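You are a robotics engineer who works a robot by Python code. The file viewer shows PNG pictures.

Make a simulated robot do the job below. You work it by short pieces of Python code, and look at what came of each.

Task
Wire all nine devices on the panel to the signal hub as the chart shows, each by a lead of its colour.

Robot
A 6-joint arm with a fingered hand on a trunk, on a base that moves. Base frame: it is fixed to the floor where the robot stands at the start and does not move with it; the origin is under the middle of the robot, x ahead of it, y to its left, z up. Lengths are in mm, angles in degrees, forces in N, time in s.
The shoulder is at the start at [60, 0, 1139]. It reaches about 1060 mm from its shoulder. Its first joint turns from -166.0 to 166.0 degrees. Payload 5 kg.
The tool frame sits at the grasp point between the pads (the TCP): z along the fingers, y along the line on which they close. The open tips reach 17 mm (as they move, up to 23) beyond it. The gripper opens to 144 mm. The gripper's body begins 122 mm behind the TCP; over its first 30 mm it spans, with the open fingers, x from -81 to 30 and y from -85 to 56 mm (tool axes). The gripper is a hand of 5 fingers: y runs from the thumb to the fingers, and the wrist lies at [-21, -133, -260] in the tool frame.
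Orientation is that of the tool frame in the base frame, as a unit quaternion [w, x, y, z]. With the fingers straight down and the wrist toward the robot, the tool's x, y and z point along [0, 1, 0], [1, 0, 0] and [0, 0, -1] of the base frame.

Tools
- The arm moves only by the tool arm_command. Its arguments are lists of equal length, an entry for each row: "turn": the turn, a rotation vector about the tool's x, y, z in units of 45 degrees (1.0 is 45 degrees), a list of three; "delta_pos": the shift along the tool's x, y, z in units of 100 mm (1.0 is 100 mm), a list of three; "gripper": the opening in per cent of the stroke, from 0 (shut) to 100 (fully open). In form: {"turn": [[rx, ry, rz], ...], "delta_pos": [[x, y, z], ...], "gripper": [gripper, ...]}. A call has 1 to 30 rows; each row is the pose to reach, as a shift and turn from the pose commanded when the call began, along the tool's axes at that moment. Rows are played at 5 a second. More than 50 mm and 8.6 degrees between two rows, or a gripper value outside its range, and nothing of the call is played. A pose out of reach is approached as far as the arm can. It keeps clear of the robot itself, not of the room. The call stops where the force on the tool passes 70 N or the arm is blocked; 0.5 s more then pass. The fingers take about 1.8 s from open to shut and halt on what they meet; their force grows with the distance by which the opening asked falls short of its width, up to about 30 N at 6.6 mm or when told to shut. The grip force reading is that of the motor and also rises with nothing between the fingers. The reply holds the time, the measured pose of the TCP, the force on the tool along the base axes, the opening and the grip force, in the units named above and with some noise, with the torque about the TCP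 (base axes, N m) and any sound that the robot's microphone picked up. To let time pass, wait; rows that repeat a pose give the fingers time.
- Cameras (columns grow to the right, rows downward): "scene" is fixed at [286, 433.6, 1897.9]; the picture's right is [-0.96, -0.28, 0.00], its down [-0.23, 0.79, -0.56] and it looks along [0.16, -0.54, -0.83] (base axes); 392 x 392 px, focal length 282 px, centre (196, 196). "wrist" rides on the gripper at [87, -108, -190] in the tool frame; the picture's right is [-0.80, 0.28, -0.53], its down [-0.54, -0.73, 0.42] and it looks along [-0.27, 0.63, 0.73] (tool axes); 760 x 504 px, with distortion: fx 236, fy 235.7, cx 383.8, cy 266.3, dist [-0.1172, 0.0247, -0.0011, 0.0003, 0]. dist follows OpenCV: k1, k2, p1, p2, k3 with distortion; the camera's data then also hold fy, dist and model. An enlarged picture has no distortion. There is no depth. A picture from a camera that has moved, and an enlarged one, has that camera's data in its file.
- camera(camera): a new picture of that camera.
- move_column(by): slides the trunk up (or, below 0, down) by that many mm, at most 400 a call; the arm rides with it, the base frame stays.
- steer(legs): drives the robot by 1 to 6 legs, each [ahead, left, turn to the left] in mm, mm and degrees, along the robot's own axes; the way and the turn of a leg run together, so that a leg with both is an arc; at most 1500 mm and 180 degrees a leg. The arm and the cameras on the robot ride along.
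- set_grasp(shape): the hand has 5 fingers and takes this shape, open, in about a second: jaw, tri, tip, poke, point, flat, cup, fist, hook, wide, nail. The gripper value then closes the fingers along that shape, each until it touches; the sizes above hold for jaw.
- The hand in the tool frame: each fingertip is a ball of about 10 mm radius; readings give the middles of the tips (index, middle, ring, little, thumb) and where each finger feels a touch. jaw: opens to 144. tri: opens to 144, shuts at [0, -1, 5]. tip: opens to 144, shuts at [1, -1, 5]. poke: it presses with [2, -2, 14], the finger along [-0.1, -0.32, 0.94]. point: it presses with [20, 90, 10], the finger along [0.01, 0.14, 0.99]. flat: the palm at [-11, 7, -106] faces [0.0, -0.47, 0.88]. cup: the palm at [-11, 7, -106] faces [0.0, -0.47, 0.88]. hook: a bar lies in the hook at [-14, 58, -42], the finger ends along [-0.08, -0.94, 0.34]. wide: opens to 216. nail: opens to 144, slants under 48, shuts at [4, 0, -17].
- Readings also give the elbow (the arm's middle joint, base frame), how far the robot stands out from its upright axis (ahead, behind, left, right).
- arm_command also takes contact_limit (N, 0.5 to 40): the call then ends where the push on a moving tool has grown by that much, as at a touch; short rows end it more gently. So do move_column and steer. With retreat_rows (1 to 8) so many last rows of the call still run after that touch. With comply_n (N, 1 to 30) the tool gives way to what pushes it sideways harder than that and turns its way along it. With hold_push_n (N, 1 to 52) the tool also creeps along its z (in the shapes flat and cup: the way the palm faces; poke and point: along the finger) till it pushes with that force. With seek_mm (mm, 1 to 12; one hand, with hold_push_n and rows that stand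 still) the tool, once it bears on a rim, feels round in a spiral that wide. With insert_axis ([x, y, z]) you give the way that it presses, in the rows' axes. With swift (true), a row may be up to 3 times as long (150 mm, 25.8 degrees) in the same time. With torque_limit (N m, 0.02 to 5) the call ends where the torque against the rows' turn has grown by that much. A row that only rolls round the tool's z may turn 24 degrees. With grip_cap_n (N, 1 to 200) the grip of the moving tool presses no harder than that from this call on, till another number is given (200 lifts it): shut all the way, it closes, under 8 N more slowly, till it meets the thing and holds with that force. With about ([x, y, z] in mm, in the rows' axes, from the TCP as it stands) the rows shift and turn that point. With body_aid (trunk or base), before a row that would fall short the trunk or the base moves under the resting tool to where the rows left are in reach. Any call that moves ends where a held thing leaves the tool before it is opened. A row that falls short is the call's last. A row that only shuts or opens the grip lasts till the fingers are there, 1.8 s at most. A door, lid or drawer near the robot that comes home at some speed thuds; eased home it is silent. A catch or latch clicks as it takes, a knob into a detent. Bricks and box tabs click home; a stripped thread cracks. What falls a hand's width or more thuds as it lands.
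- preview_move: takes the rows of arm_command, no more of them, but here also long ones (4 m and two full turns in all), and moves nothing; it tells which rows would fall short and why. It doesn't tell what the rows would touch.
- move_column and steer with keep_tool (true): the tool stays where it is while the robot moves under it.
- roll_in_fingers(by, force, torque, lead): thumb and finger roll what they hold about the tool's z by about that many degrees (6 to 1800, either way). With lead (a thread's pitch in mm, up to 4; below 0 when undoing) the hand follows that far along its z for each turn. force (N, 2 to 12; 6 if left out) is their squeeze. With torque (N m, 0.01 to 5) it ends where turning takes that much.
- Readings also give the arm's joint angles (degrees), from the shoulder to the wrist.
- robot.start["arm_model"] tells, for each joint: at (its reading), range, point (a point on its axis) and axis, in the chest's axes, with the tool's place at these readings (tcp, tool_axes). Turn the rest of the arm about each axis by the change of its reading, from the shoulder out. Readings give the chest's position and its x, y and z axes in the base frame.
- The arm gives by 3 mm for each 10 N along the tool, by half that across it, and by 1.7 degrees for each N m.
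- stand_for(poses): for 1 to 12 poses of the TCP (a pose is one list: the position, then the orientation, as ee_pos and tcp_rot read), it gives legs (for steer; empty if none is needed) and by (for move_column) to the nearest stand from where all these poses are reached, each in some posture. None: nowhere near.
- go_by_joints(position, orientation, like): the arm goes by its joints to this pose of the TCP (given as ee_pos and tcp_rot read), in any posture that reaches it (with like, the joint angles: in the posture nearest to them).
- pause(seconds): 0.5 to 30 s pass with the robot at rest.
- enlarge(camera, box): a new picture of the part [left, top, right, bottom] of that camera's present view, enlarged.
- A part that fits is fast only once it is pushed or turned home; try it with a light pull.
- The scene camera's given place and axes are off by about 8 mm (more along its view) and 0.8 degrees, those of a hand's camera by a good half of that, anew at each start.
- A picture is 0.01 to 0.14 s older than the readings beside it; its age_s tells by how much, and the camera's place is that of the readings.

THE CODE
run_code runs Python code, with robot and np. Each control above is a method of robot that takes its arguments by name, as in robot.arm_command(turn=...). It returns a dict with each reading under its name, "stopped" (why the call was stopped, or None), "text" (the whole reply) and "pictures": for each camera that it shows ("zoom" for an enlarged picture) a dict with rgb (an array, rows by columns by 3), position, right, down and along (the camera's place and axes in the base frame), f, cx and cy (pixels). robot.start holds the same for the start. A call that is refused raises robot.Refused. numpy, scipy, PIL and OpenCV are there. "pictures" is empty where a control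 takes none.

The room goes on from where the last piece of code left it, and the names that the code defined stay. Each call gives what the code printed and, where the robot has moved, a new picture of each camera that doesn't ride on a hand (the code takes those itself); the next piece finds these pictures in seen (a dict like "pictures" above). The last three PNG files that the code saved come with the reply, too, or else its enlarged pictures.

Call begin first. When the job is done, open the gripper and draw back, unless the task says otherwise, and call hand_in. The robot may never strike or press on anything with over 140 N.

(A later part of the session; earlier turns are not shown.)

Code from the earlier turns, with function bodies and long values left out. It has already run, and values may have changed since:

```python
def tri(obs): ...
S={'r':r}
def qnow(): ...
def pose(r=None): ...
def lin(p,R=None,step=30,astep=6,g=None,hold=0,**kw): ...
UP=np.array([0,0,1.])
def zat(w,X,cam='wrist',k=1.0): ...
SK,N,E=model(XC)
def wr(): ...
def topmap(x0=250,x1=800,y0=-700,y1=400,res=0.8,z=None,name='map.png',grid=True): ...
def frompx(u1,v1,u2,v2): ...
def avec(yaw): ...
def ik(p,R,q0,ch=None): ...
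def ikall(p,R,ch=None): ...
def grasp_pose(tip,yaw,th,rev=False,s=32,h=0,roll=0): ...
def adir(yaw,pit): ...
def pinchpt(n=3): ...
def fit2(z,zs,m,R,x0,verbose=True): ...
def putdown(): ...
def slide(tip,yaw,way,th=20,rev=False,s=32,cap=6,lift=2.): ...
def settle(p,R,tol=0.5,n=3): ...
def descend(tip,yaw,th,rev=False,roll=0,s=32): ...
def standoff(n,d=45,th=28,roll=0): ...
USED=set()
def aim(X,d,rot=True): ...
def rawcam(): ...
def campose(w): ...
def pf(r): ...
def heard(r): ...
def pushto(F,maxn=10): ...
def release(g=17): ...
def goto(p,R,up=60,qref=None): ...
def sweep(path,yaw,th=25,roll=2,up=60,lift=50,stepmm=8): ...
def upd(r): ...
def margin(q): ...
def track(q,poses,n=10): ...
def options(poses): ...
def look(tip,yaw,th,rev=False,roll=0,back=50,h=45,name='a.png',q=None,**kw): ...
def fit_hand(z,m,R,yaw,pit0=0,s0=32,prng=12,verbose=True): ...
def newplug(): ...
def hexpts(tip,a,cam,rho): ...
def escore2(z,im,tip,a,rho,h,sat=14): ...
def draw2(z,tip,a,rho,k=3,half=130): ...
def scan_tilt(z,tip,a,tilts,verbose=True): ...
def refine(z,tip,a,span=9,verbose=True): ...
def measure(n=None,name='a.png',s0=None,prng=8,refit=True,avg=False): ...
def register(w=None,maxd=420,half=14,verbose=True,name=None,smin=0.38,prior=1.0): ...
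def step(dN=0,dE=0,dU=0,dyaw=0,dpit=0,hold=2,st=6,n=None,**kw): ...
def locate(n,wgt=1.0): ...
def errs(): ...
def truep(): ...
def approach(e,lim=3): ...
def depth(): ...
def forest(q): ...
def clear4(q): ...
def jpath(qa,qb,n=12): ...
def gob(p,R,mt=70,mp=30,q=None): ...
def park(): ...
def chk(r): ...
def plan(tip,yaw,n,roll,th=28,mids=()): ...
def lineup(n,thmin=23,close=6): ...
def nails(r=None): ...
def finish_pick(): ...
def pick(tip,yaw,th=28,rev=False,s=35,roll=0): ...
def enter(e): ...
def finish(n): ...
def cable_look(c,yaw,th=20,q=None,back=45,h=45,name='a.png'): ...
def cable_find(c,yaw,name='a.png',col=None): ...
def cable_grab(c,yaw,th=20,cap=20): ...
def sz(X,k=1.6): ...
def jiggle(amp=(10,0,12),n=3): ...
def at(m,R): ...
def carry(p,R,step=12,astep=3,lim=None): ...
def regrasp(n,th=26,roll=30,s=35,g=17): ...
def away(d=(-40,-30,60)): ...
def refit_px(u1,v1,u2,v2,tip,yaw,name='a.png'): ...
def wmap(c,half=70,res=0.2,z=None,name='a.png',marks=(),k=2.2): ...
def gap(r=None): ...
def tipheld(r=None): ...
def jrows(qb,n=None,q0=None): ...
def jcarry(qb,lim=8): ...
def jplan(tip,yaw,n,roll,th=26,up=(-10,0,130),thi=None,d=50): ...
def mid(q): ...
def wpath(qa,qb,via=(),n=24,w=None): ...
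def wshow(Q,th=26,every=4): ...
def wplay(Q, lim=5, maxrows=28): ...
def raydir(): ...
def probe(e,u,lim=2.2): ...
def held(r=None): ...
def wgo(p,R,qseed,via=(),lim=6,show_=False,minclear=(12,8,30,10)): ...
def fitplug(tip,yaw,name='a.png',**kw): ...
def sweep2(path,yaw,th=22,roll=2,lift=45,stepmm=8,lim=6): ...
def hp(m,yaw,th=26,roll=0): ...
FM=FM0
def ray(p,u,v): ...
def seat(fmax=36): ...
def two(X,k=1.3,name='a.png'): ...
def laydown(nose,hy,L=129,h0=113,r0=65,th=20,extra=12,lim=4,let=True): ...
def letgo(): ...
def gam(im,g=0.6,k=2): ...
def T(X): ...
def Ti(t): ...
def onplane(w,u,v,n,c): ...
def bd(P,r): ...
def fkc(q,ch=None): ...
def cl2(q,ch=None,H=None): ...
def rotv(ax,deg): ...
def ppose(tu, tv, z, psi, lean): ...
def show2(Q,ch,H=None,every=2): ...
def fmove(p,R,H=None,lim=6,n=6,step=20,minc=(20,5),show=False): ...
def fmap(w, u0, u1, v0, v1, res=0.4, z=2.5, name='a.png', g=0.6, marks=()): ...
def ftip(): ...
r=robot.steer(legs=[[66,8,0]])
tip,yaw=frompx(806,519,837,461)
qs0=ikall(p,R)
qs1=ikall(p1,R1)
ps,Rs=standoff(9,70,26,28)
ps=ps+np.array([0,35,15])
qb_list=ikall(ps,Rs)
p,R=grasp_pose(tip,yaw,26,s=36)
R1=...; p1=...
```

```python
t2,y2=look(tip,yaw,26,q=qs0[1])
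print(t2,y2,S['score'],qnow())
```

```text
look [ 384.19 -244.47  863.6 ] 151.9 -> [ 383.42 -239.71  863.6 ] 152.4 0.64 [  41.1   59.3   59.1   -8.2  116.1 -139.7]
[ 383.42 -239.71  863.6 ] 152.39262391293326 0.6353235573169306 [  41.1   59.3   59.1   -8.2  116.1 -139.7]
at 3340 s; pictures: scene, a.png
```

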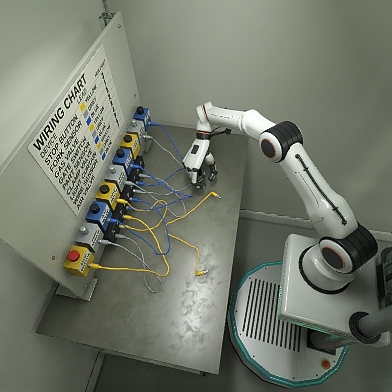

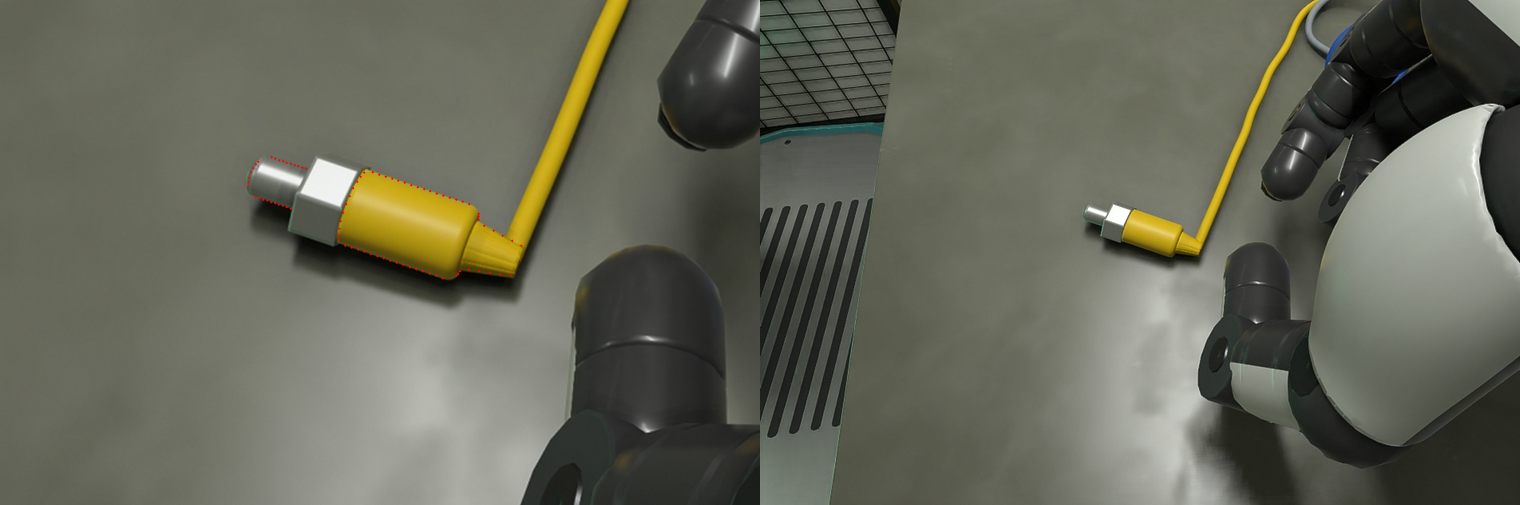

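```python
pick(t2,y2,26,s=35.5)
print(held())
p,R=pose(); carry(p+[0,0,60],R,lim=3)
two(pose()[0]); print(held())
```

```text
STOPPED: stopped in row 12: the force on the tool changed by as much as was asked; the commanded po
tips above table 11.8 xy err [-1.42 -0.46] touch [None, None, None, None, [-2.7, -13.1, -5.7]] [None, [407.7, -268.4, 859.0]] [-0.1, -0.2, 1.2]
down 11.3 2.11 [[-2.0, 13.4, -7.1], None, None, None, [-2.0, -13.0, -5.5]]
{'ee_pos': [409.6, -255.3, 855.0], 'contact_force': [0.4, -1.3, 2.2], 'mean force': [0.05, -0.39, 2.58], 'gripper_width': 9.7, 'gripper_force': 5.9, 'touch': [[4.3, 5.7, -13.9], None, None, None, [0.2, -12.5, -14.2]]} tips [5.0, 13.8, -15.7] [2.6, -16.6, -18.5] []
{'ee_pos': [409.1, -255.3, 862.9], 'contact_force': [-0.6, -0.4, -0.2], 'mean force': [-0.24, 0.08, -0.23], 'gripper_width': 7.0, 'gripper_force': 13.5, 'touch': [[3.8, 6.2, -14.3], None, None, None, [3.6, -7.3, -15.4]]} tips [5.1, 12.3, -15.3] [3.2, -15.2, -18.1] []
True
True
at 3357 s; pictures: scene, a.png
```

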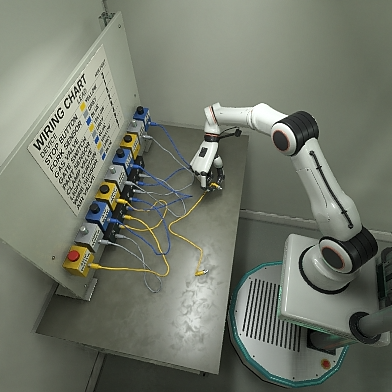

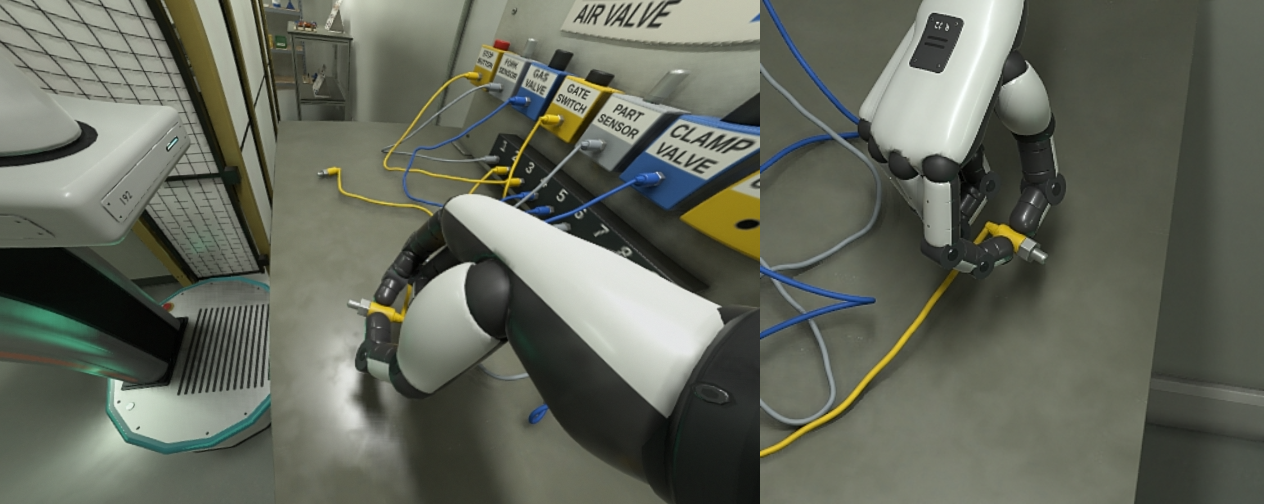

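```python
p,R=pose(); carry(p+[10,20,130],R,lim=3)
p1,R1=hp(np.array([430,-300,1090.]),10,26,20)
q1=[q for q in ikall(p1,R1) if q[4]>0][0]; print(q1)
Q=wpath(qnow(),q1,[np.array([430,-230,1110.])],n=24); wshow(Q,every=6)
wplay(Q,lim=3); print(held())
two(pose()[0])
```

```text
[ 40.68  -0.18 118.55  -2.81  39.11  36.8 ]
[  40   39   72  -13  125 -141] [ 424 -236 1070] yaw 152 pitch 0 roll 0 (199, 196, 189, 102) 31
[ 37  28  80 -10 104 -96] [ 428 -232 1098] yaw 125 pitch -1 roll 21 (222, 200, 247, 126) 60
[ 37  17  91  -8  82 -52] [ 430 -245 1106] yaw 88 pitch -10 roll 27 (228, 234, 281, 141) 56
[ 39   8 105  -5  61  -8] [ 430 -273 1098] yaw 47 pitch -11 roll 22 (221, 266, 272, 156) 42
[ 41   0 119  -3  39  37] [ 430 -300 1090] yaw 9 pitch 0 roll 20 (214, 309, 277, 171) 28
min [199 193 189 102] 28.449290131140273
q [ 40.6  -0.2 118.6  -2.8  38.8  36.6]
True
at 3374 s; pictures: scene, a.png
```

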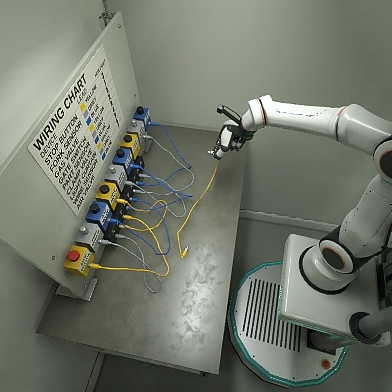

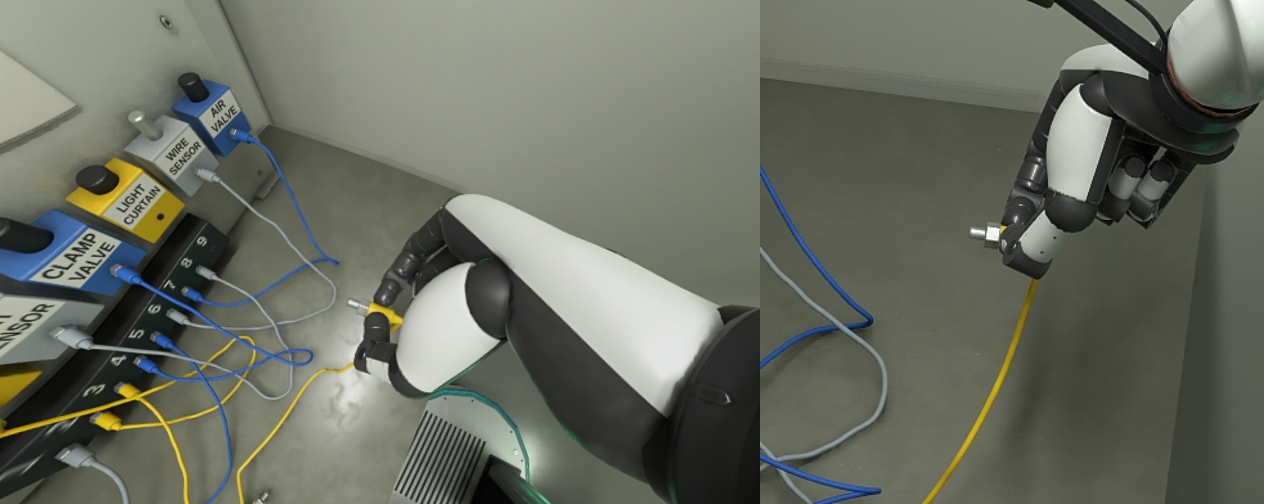

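```python
q=qnow()
WP4=[((420,-230,1200),10,26,5),((410,-120,1330),10,26,-8),((390,-40,1460),10,28,-15),((360,-30,1460),10,28,-15),((420,-90,1400),10,28,-12),((470,-170,1300),10,26,-5),((520,-240,1150),8,26,15)]
for m,yw,th,ro in WP4:
    p,R=hp(np.array(m,float),yw,th,ro); q,err=ik(p,R,q); print(m,np.round(q),round(err,1),margin(q),cl2(q),clear4(q))
```

```text
(420, -230, 1200) [ 26. -19. 124. -33.  45.  65.] 0.0 23.253990958878433 ((327, 'top', 0), (326, 'top', 0), 1193) (328, 358, 363, 244)
(410, -120, 1330) [ -3. -28. 117. -67.  76.  78.] 0.0 30.280313030433163 ((327, 'top', 0), (423, 'post', 12), 1319) (459, 360, 484, 354)
(390, -40, 1460) [-24. -25. 100. -90. 107.  69.] 0.0 47.255550030907614 ((317, 'post', 17), (320, 'post', 12), 1443) (527, 373, 572, 472)
(360, -30, 1460) [-29. -28. 102. -95. 113.  67.] 0.0 44.97660565753125 ((298, 'post', 17), (301, 'post', 12), 1443) (519, 402, 560, 485)
(420, -90, 1400) [-11. -25. 107. -76.  87.  76.] 0.0 39.560455886997445 ((327, 'top', 0), (386, 'post', 12), 1386) (526, 347, 517, 408)
(470, -170, 1300) [  8. -17. 112. -57.  63.  78.] 0.0 35.14381909387453 ((327, 'top', 0), (421, 'back', 0), 1290) (430, 304, 427, 300)
(520, -240, 1150) [ 25.   1. 109. -25.  46.  65.] 0.0 38.12138367879784 ((327, 'top', 0), (274, 'top', 0), 1141) (276, 260, 336, 153)
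at 3374 s; pictures: none, as the robot has not moved
```

```python
for m,yw,th,ro in WP4[:2]+[((420,-40,1400),10,28,-15),((410,-30,1470),10,28,-15)]:
    p,R=hp(np.array(m,float),yw,th,ro); r=fmove(p,R,lim=None,step=10)
robot.pause(seconds=3); print(held())
w=wr(); gam(w['rgb'],0.8,1.2).save('a.png')
z=robot.enlarge(camera='scene',box=[120,130,280,290])['pictures']['zoom']; gam(z['rgb'],0.9,2).save('b.png')
```

```text
True
at 3390 s; pictures: scene, a.png, b.png
```

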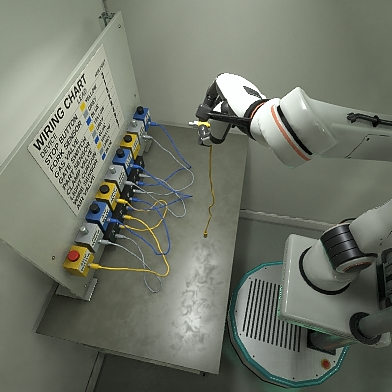

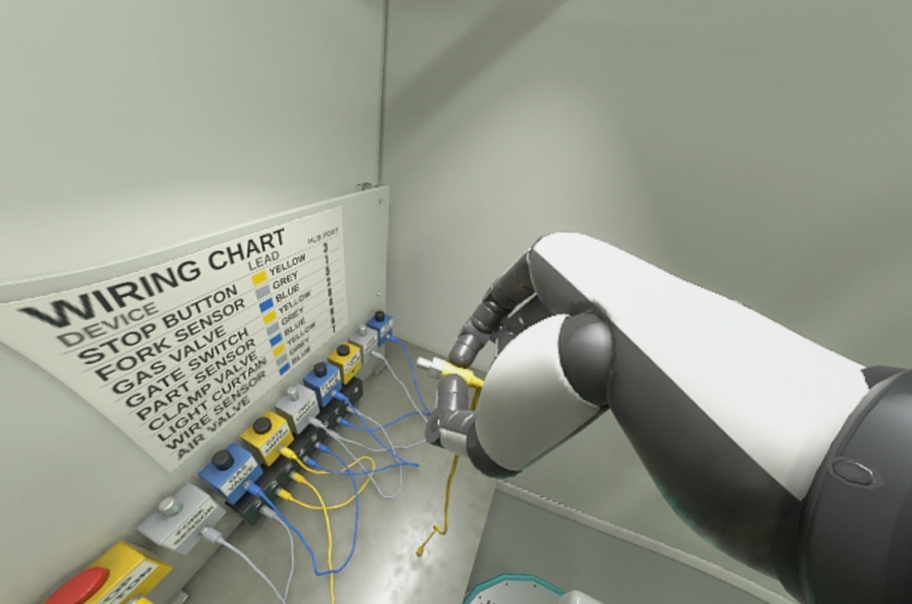

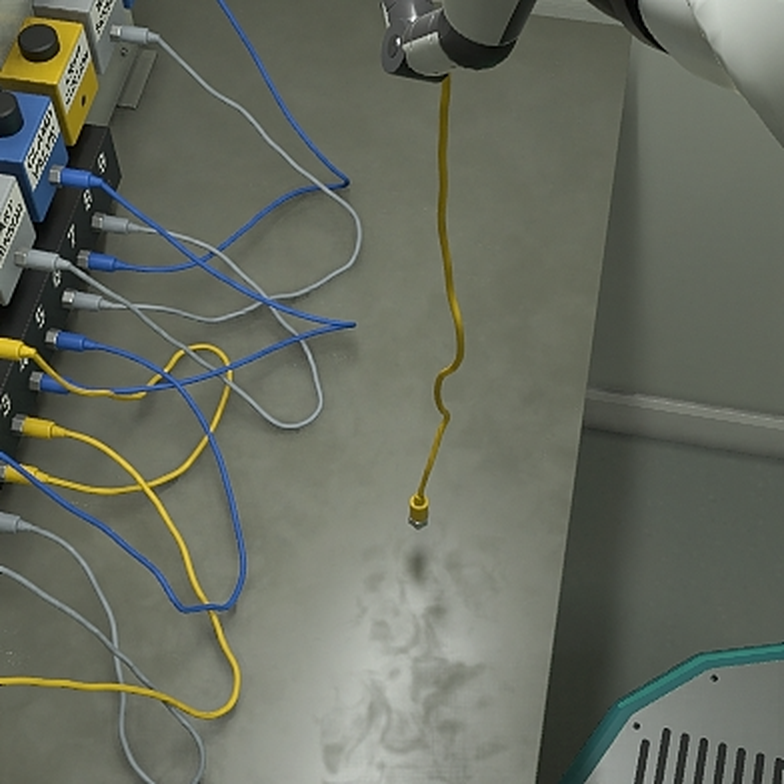

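```python
p,R=pose(); ring=p+R@FM
ft,res=tri([(w,420/1.2,556/1.2),(z,417/2,526/2)]); print(ring,ft,res)
off=ring-ft
nose=np.array([378,-15,860.]); dv=avec(-52)
base=nose+off
print(base)
for d,dz,yw,th,ro in [(0,14,10,28,-15),(3,-4,10,28,-15),(55,-18,10,28,-13),(110,-50,10,28,-10),(170,-115,10,26,-5),(230,-220,10,26,5)]:
    p,R=hp(base+dv*d+UP*dz,yw,th,ro); r=fmove(p,R,lim=None,step=7)
print(held(),pose()[0])
w=wr(); gam(w['rgb'],0.8,1.2).save('a.png')
z=robot.enlarge(camera='scene',box=[120,130,280,290])['pictures']['zoom']; gam(z['rgb'],0.9,2).save('b.png')
```

```text
[ 410.81  -28.48 1469.82] [392.67 -32.66 914.11] [4.91, 4.91]
[ 396.13  -10.82 1415.71]
True [ 541.7 -189.3 1177.9]
at 3405 s; pictures: scene, a.png, b.png
```

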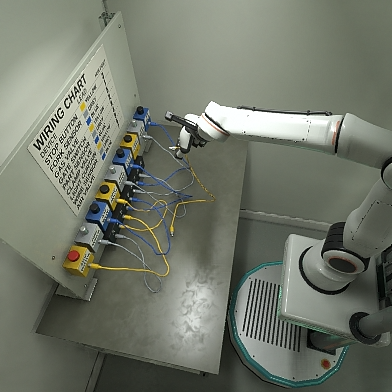

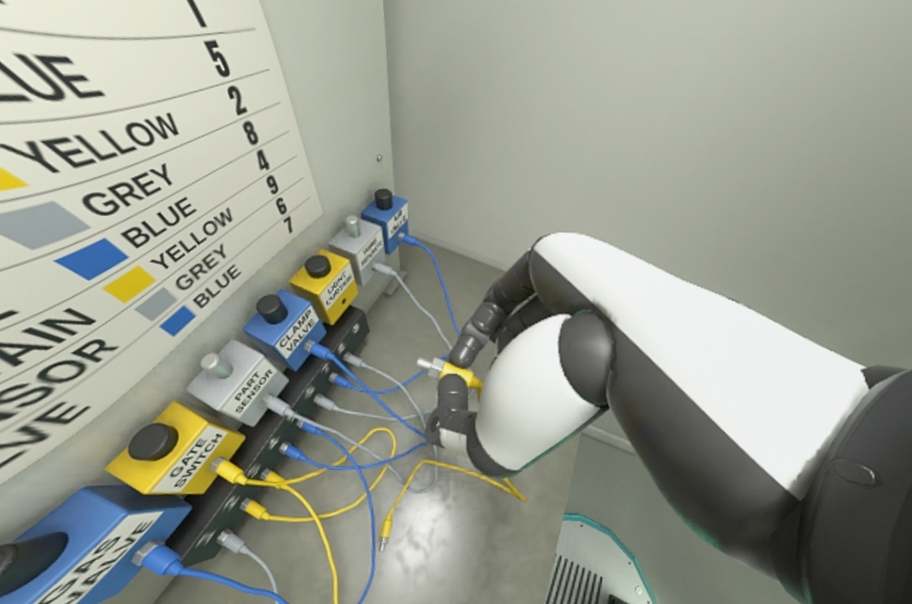

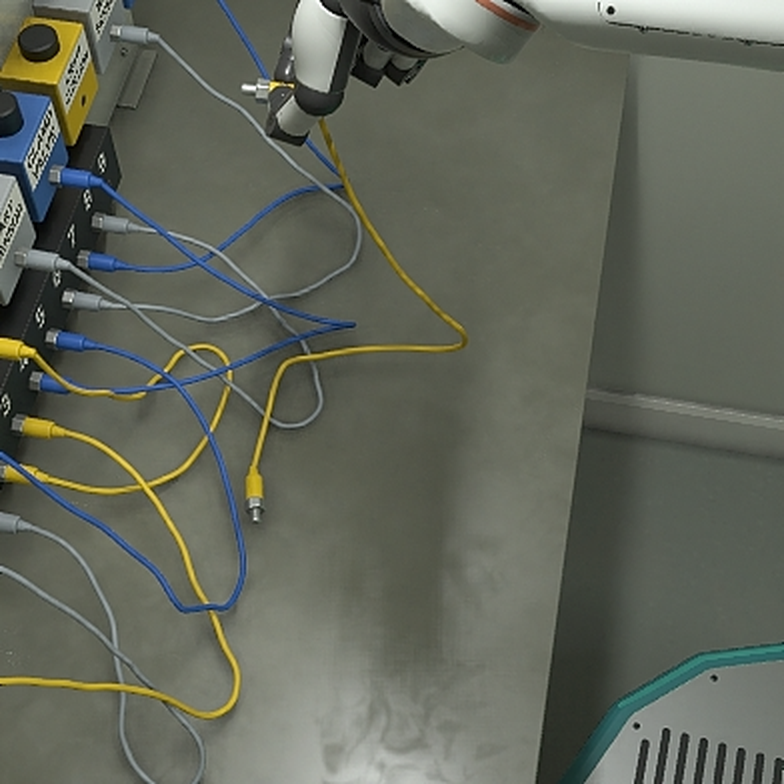

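```python
ps,Rs=standoff(9,62,26,28)
seq=[hp(np.array([530,-245,1070.]),6,26,22),(ps+np.array([-55,25,40]),Rs),(ps+np.array([-10,18,10]),Rs)]
q=qnow()
for p,R in seq:
    q,err=ik(p,R,q); print(np.round(p),np.round(q),err,clear4(q))
for p,R in seq:
    carry(p,R,step=8,lim=2.5)
print(held(),robot.pause(seconds=0.6)['mean force'])
w=wr(); gam(w['rgb'],0.8,1.6).save('a.png')
z=robot.enlarge(camera='scene',box=[110,110,240,240])['pictures']['zoom']; gam(z['rgb'],0.9,2).save('b.png')
```

```text
[ 534. -238. 1055.] [ 27.  10. 110. -15.  39.  63.] 0.017449172928745597 (194, 206, 323, 86)
[ 602. -249.  961.] [27. 28. 99. -7. 35. 62.] 0.00026972761832832456 (97, 139, 300, 3)
[ 647. -256.  931.] [26. 36. 90. -8. 35. 64.] 2.2608737359984044e-06 (67, 95, 290, 3)
True [-0.14, 0.49, -0.3]
at 3421 s; pictures: scene, a.png, b.png
```

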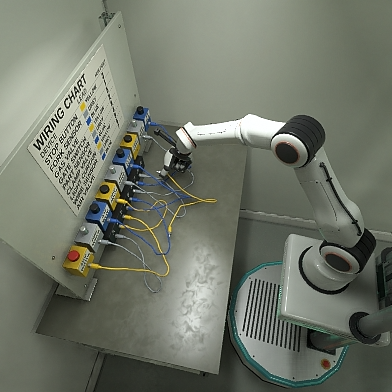

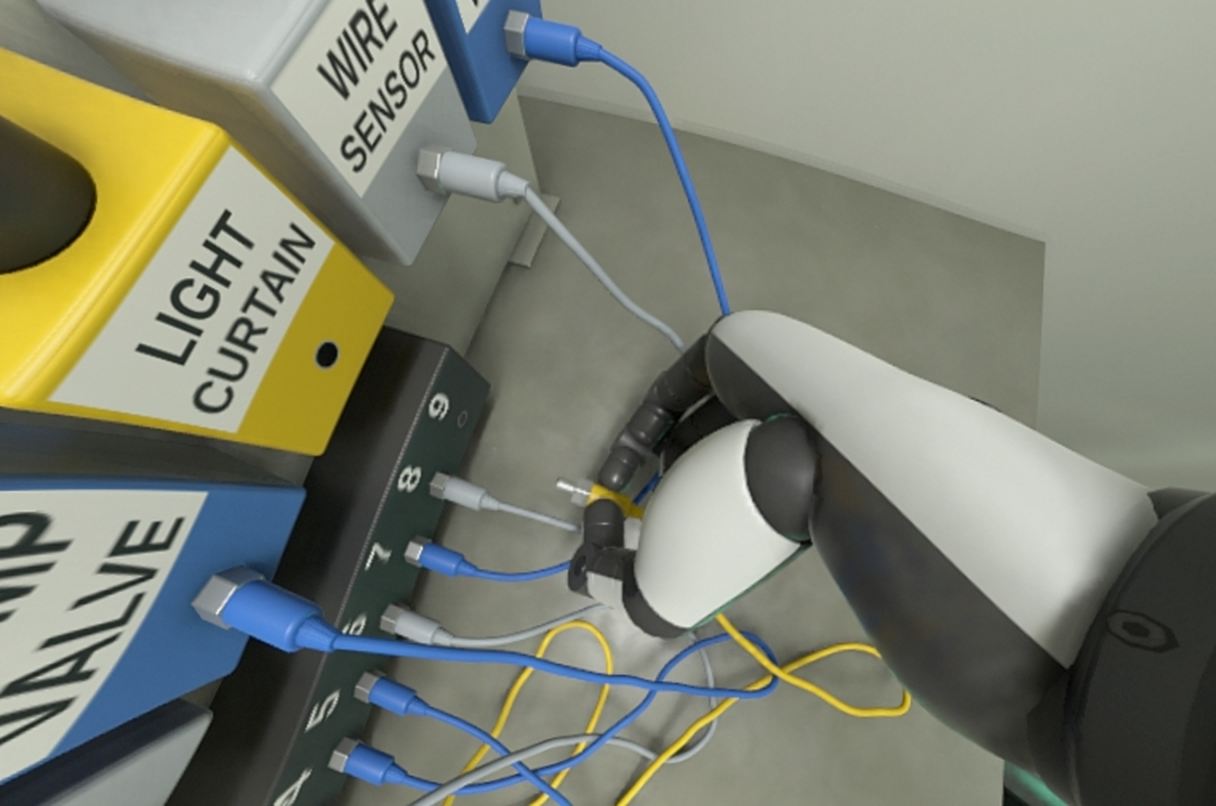

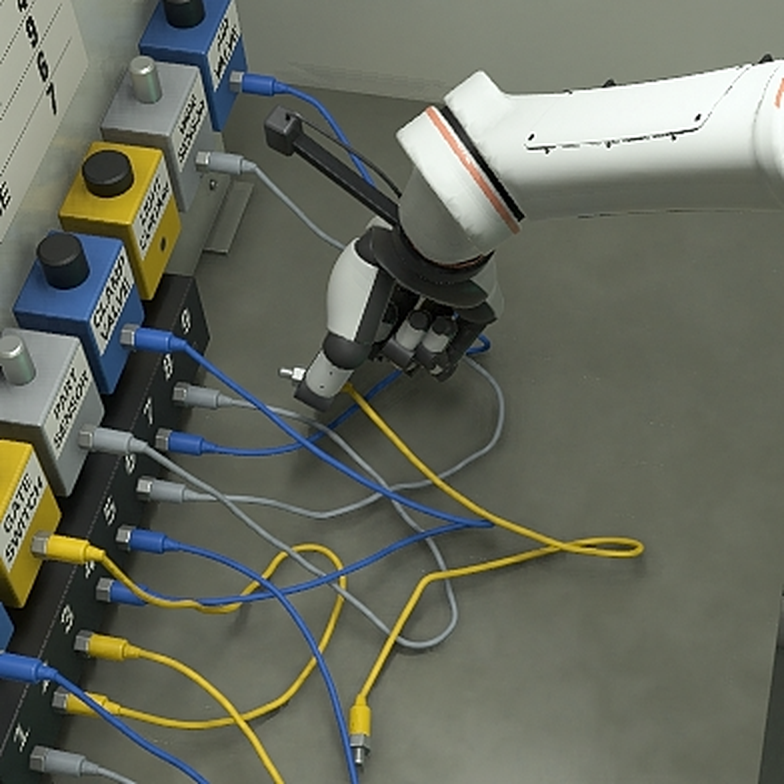

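```python
ps,Rs=standoff(9,52,26,28)
carry(ps,Rs,step=5,lim=2.5)
e=lineup(9)
print(e,robot.pause(seconds=0.6)['mean force'])
w=wr(); gam(w['rgb'],0.8,1.6).save('b.png')
```

```text
tilt scan -4:0.45 -1:0.46 2:0.51 5:0.50 8:0.49 11:0.47 14:0.41
tip tool [30.77 -1.23  1.53] lean 22.0 skew -0.3 s 31.4 grip 5.6 13.8
register ['light', 9] shift [-0.07 -0.6  -0.54] sd [0.54 0.25 0.35] res 0.01
tip-socket (in,right,up,yaw,pitch) [-54.4   -0.18   1.7    1.61   3.54]
register ['light', 9] shift [ 0.89 -1.37  0.71] sd [0.48 0.2  0.57] res 0.03
rel change [-0.03  0.01 -0.34]
tip-socket (in,right,up,yaw,pitch) [-28.01   0.     0.25   0.32   1.17]
tilt scan -6:0.46 -3:0.51 0:0.53 3:0.55 6:0.52 9:0.48 12:0.45
tip tool [30.95 -1.82  1.52] lean 21.9 skew -1.4 s 31.4 grip 5.6 13.2
tip-socket (in,right,up,yaw,pitch) [-5.85 -0.48  0.39 -0.59  1.84]
lean 23.4 (58, 26, 272)
[-5.85 -0.48  0.39 -0.59  1.84] [-0.1, 0.01, -0.53]
at 3428 s; pictures: scene, a.png, b.png
```

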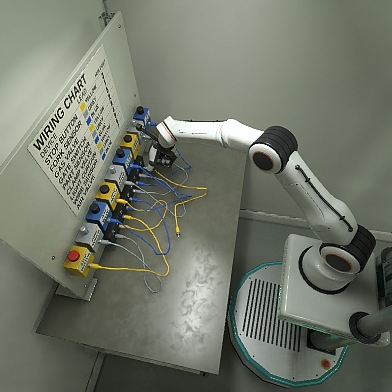

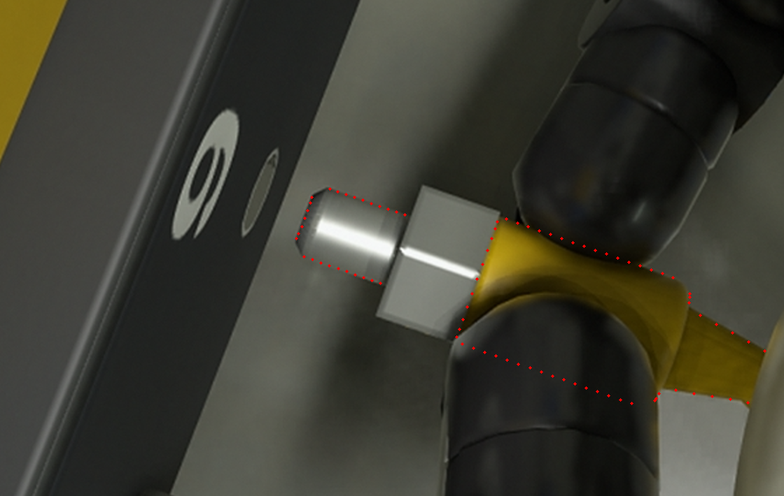

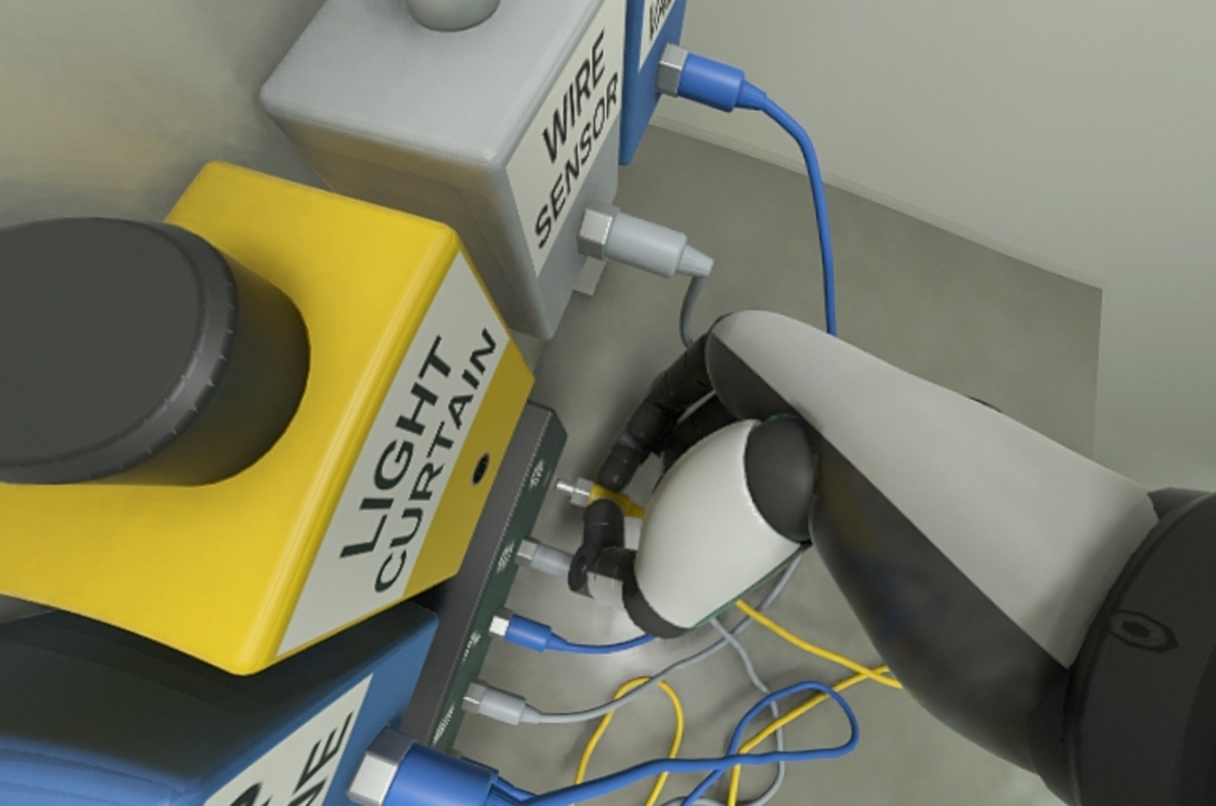

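```python
d=probe(e,0.6); print(d)
```

```text
STOPPED: stopped in row 14: the force on the tool changed by as much as was asked; the commanded po
depth 2.6 force [-0.47  0.94 -0.54] 3.8 18.4
2.5622606444638825
at 3433 s; pictures: scene, b.png
```

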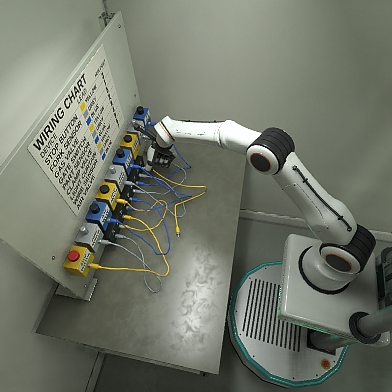

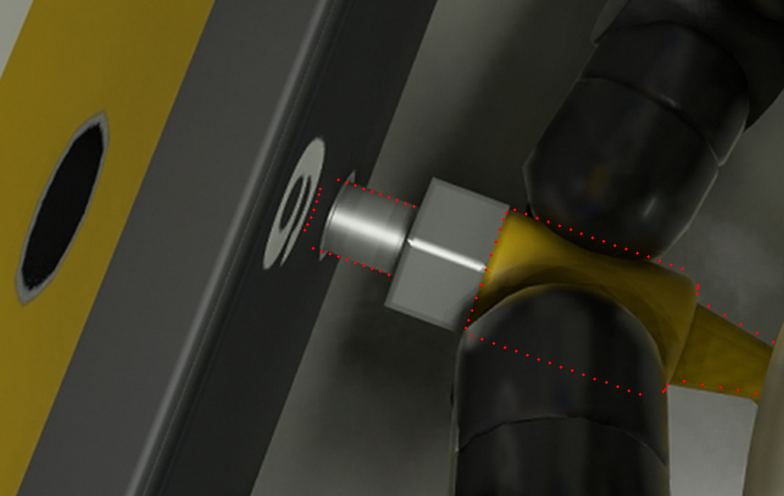

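```python
finish(9); print(USED)
w=wr(); gam(w['rgb'],0.8,1.6).save('a.png')
```

```text
4.9:4(1,-1) 6.1:6(-0,-0) 7.4:9(-1,0) 9.0:13(-1,2) 9.3:15(-0,1) 12.8:11(-0,0)['heard: snap'] 13.1:13(0,1) 13.1:18(-2,2) 13.4:18(1,0) 13.5:21(-1,3)
pull [-3.43  0.54 -0.11] depth 11.3 re-pushed 12.7 rest 8.5
done 9 {1, 2, 3, 4, 5, 6, 7, 8, 9, 'wire', 'part', 'fork', 'clamp', 'air', 'gas', 'stop', 'gate'}
{1, 2, 3, 4, 5, 6, 7, 8, 9, 'wire', 'part', 'fork', 'clamp', 'air', 'gas', 'stop', 'gate'}
at 3464 s; pictures: scene, b.png, a.png
```

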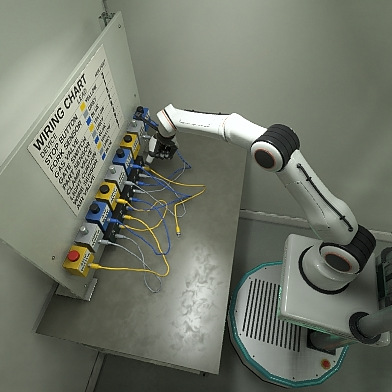

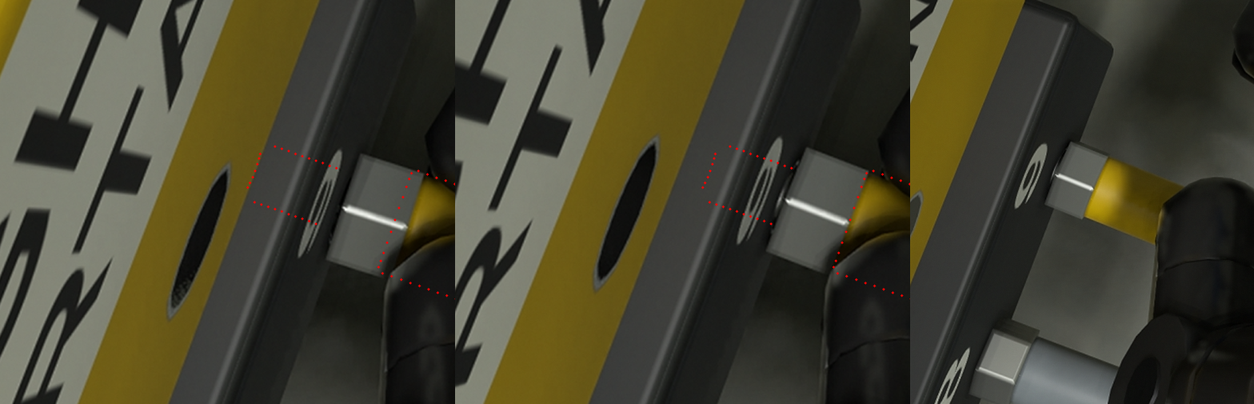

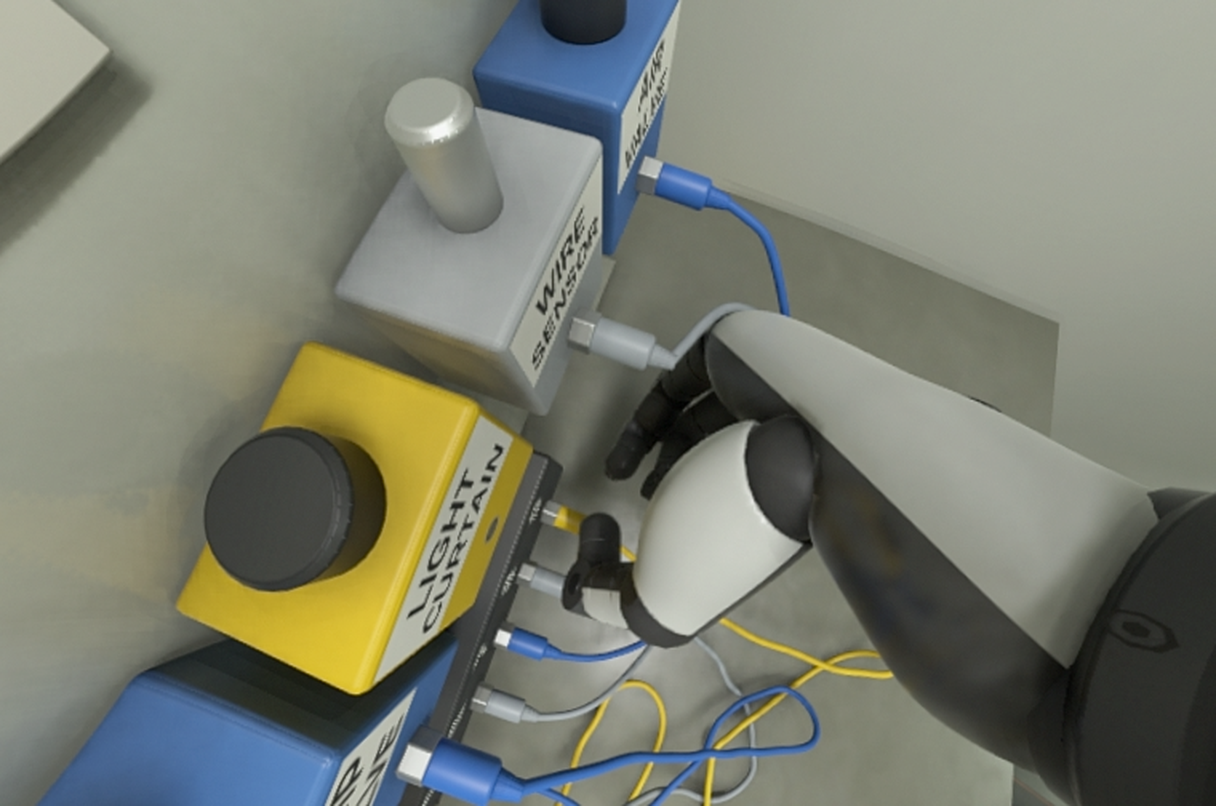

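```python
p,R=pose()
carry(p+[-45,22,0],R,step=5,lim=2)
w=wr(); gam(w['rgb'],0.8,1.2).save('a.png')
p,R=pose()
carry(p+[-45,8,25],R,step=6,lim=2)
w=wr(); gam(w['rgb'],0.8,1.2).save('b.png')
```

```text
at 3469 s; pictures: scene, a.png, b.png
```

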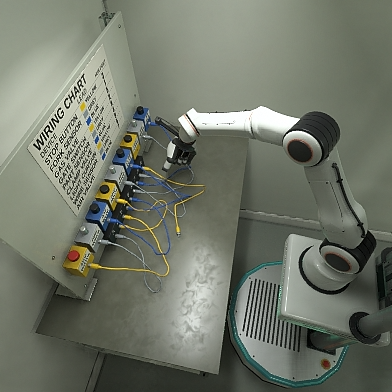

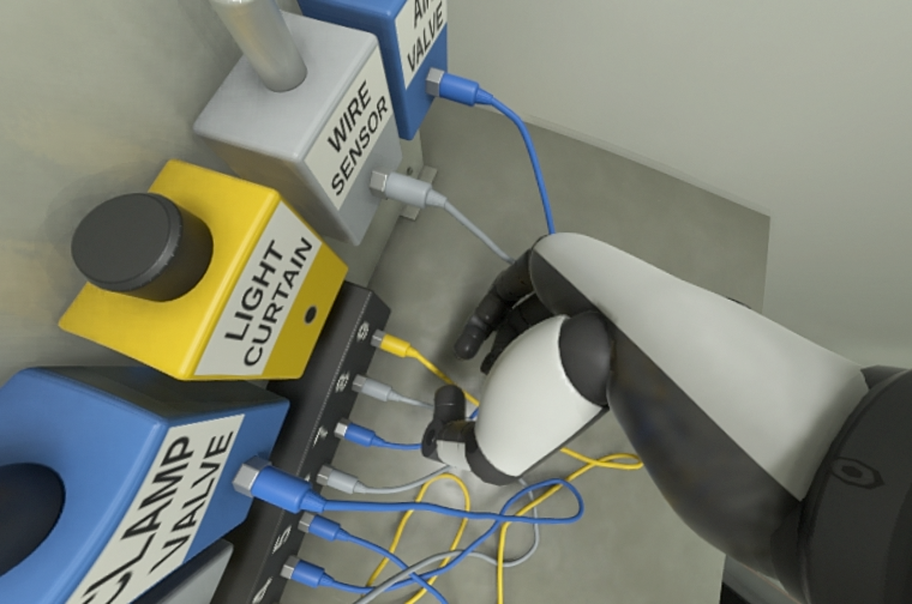

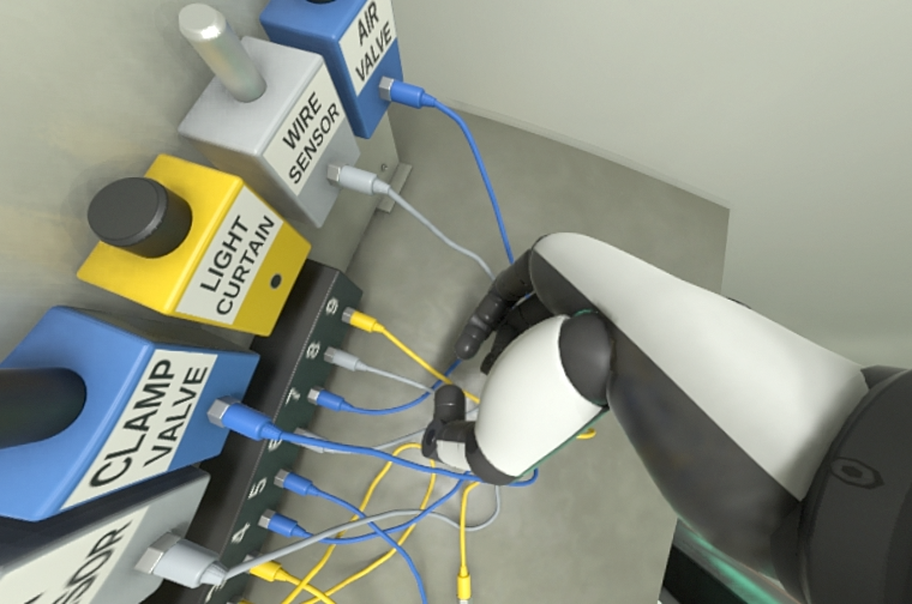

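```python
p,R=pose()
carry(p+[-10,-10,70],R,step=8,lim=2.5)
w=wr(); z=zat(w,np.array(SK[9]),k=1.0); gam(z['rgb'],0.7,1.3).save('b.png')
away((-30,0,40))
topmap(300,760,-400,200,res=0.45)
```

```text
at 3478 s; pictures: scene, b.png, map.png
```

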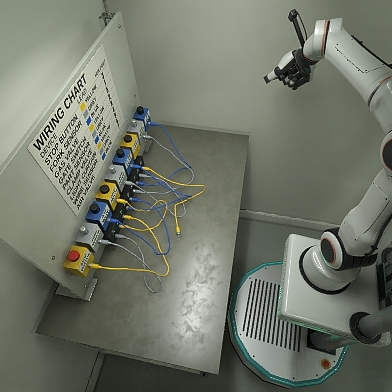

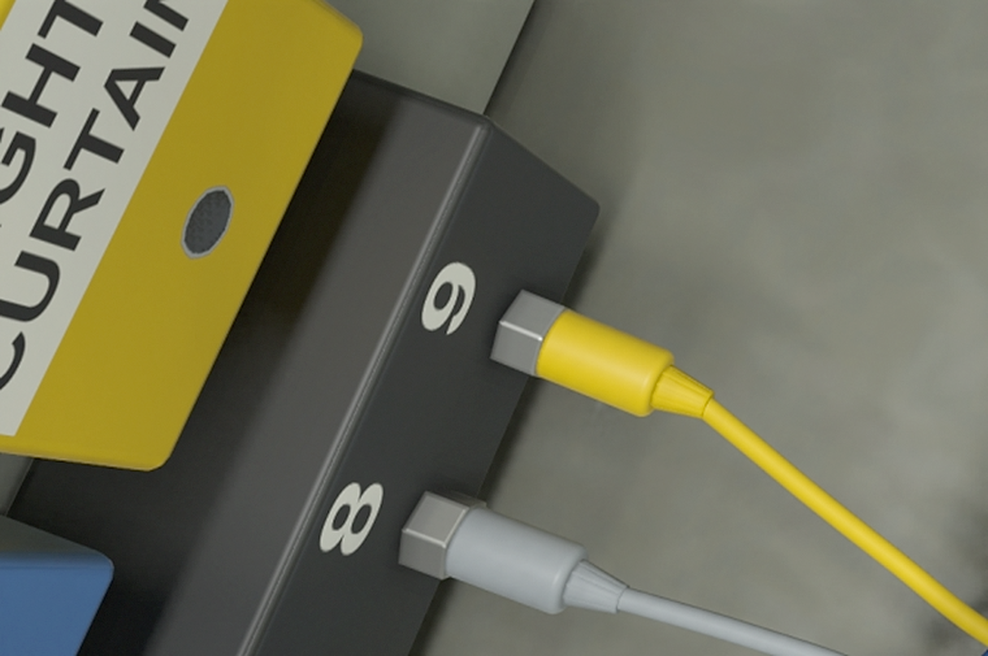

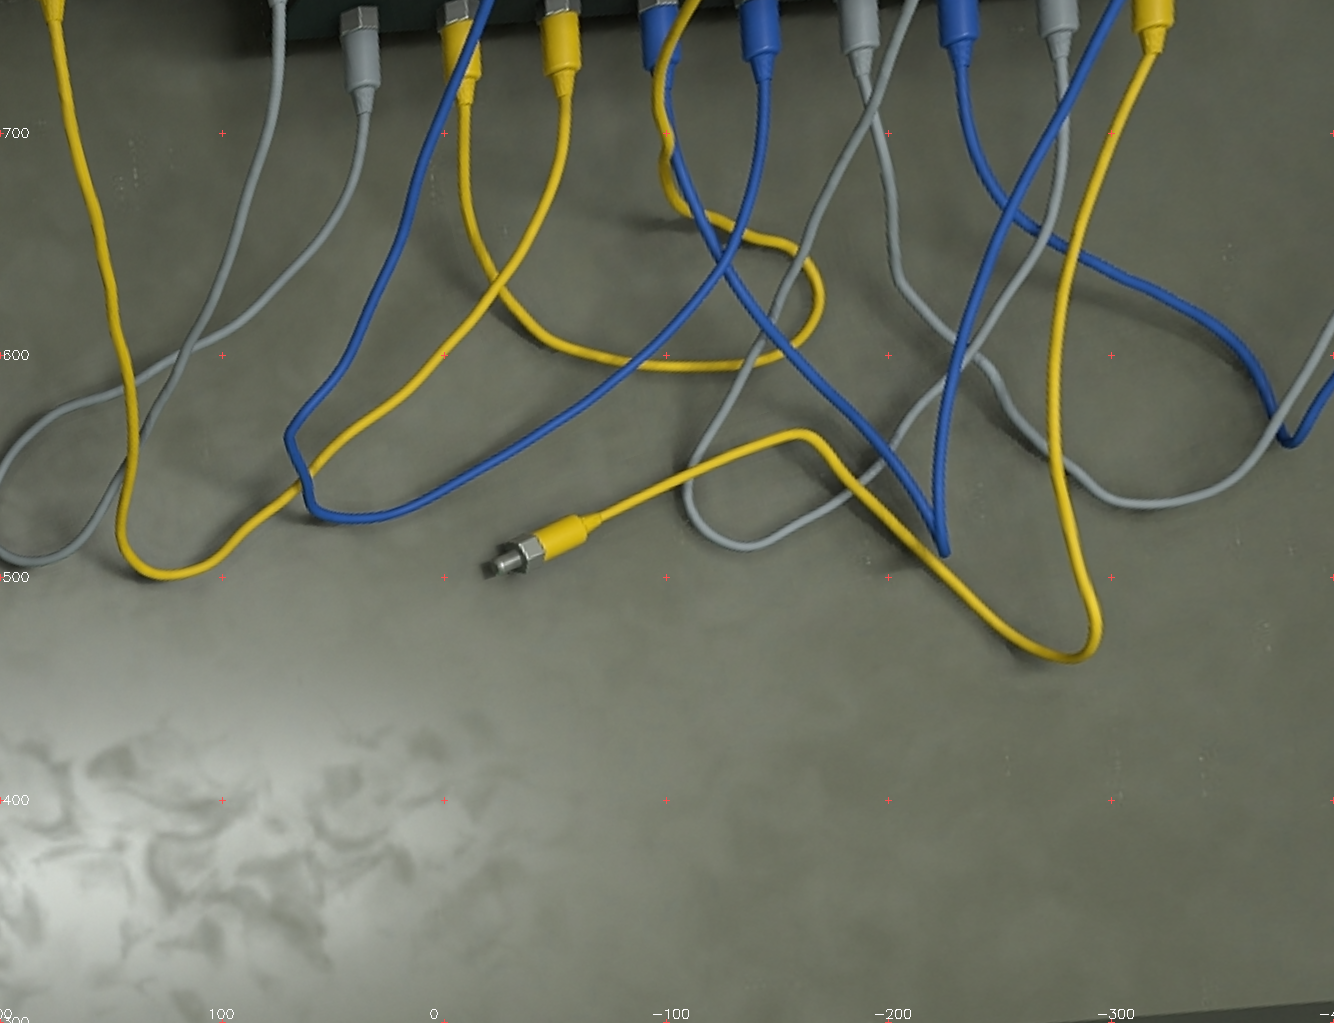

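```python
tip,yaw=frompx(496,567,602,517); print(tip,yaw)
p,R=grasp_pose(tip,yaw,23,s=36); qs0=ikall(p,R); print(qs0,[(margin(q),clear4(q)) for q in qs0])
p1,R1=hp(np.array([410,-110,930.]),yaw,23); qs1=ikall(p1,R1); print(qs1)
ps,Rs=standoff('light',62,24,4); qb_list=ikall(ps,Rs); print(qb_list)
for qa in qs1:
    for qb in qb_list:
        print('---',np.round(qa),np.round(qb))
        try:
            Q=wpath(qa,qb,[np.array([410,-200,1050.]),np.array([500,-275,1110.])],n=24)
            wshow(Q,every=6)
        except Exception as e: print('err',e)
```

```text
[504.58 -22.63 863.6 ] 115.25316339457389
[array([  25.  ,   37.88,  105.93, -100.94,  -55.23,  101.52]), array([  25.03,   37.88,  105.91,   49.71,   55.24, -107.81])] [(41.07330882524346, (0, 128, 386, -8)), (41.08743671807808, (0, 128, 386, -8))]
[array([  37.2 ,   23.42,  119.34, -106.02,  -63.46,  100.59]), array([  37.23,   23.43,  119.32,   39.58,   63.48, -113.78])]
[array([ 17.27,  26.68,  92.28, 148.34, -41.03, -62.74]), array([ 17.25,  26.69,  92.24, -52.85,  41.06,  96.04])]
--- [  37.   23.  119. -106.  -63.  101.] [ 17.  27.  92. 148. -41. -63.]
[  37   23  119 -106  -63  101] [ 410 -110  930] yaw 115 pitch -3 roll 0 (59, 242, 340, 75) 28
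[ 47   1 150 -42 -58  60] [ 410 -177 1019] yaw 67 pitch -5 roll -28 (130, 296, 386, 140) -3
[ 27  -3 150  21 -52  19] [ 460 -241 1083] yaw 38 pitch -10 roll -40 (184, 263, 357, 140) -3
[ 14   9 124  85 -47 -22] [ 549 -275 1091] yaw 16 pitch -9 roll -28 (202, 183, 332, 80) 23
[ 17  27  92 148 -41 -63] [ 653 -276 1051] yaw 4 pitch -1 roll 4 (180, 86, 302, 25) 16
min [ 59  86 302  25] -8.432403726570243
--- [  37.   23.  119. -106.  -63.  101.] [ 17.  27.  92. -53.  41.  96.]
[  37   23  119 -106  -63  101] [ 410 -110  930] yaw 115 pitch -3 roll 0 (59, 242, 340, 75) 28
[ 42  -2 137 -93 -37  99] [ 410 -177 1019] yaw 75 pitch -11 roll -7 (148, 273, 379, 126) 10
[ 35  -7 135 -79 -11  98] [ 460 -241 1083] yaw 47 pitch -8 roll -14 (207, 249, 329, 135) 12
[ 25   6 119 -66  15  97] [ 549 -275 1091] yaw 26 pitch -3 roll -8 (220, 178, 307, 98) 28
[ 17  27  92 -53  41  96] [ 653 -276 1051] yaw 4 pitch -1 roll 4 (180, 86, 302, 25) 55
min [ 59  86 302  25] 6.411467501050424
--- [  37.   23.  119.   40.   63. -114.] [ 17.  27.  92. 148. -41. -63.]
[  37   23  119   40   63 -114] [ 410 -110  930] yaw 115 pitch -2 roll 0 (59, 242, 340, 75) 28
[  41   -2  137   67   37 -101] [ 410 -177 1019] yaw 78 pitch -13 roll -7 (148, 272, 381, 126) 10
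[ 35  -7 135  94  11 -88] [ 460 -241 1083] yaw 48 pitch -10 roll -14 (207, 247, 330, 135) 12
[ 25   6 119 121 -15 -75] [ 549 -275 1091] yaw 26 pitch -3 roll -8 (220, 178, 307, 98) 28
[ 17  27  92 148 -41 -63] [ 653 -276 1051] yaw 4 pitch -1 roll 4 (180, 86, 302, 25) 16
min [ 59  86 302  25] 6.751743129522907
--- [  37.   23.  119.   40.   63. -114.] [ 17.  27.  92. -53.  41.  96.]
[  37   23  119   40   63 -114] [ 410 -110  930] yaw 115 pitch -2 roll 0 (59, 242, 340, 75) 28
[ 37  10 115  16  58 -61] [ 410 -177 1019] yaw 89 pitch -7 roll 17 (144, 247, 340, 97) 32
[ 33   8 107  -7  52  -9] [ 460 -241 1083] yaw 57 pitch -16 roll 17 (208, 224, 306, 126) 40
[ 25  14  99 -30  47  44] [ 549 -275 1091] yaw 26 pitch -15 roll 8 (218, 169, 293, 97) 48
[ 17  27  92 -53  41  96] [ 653 -276 1051] yaw 4 pitch -1 roll 4 (180, 86, 302, 25) 55
min [ 59  86 285  25] 27.679369691493264
at 3478 s; pictures: none, as the robot has not moved
```

```python
qb=qb_list[1]
t2,y2=look(tip,yaw,23,q=qs0[1],h=60,back=40)
print(t2,y2,S['score'],qnow())
```

```text
look [504.58 -22.63 863.6 ] 115.3 -> [504.25 -18.53 863.6 ] 114.0 0.62 [  27.4   34.4  100.7   40.3   62.  -101.5]
[504.25 -18.53 863.6 ] 114.0312153739018 0.6226203966372275 [  27.4   34.4  100.7   40.3   62.  -101.5]
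at 3484 s; pictures: scene, a.png
```

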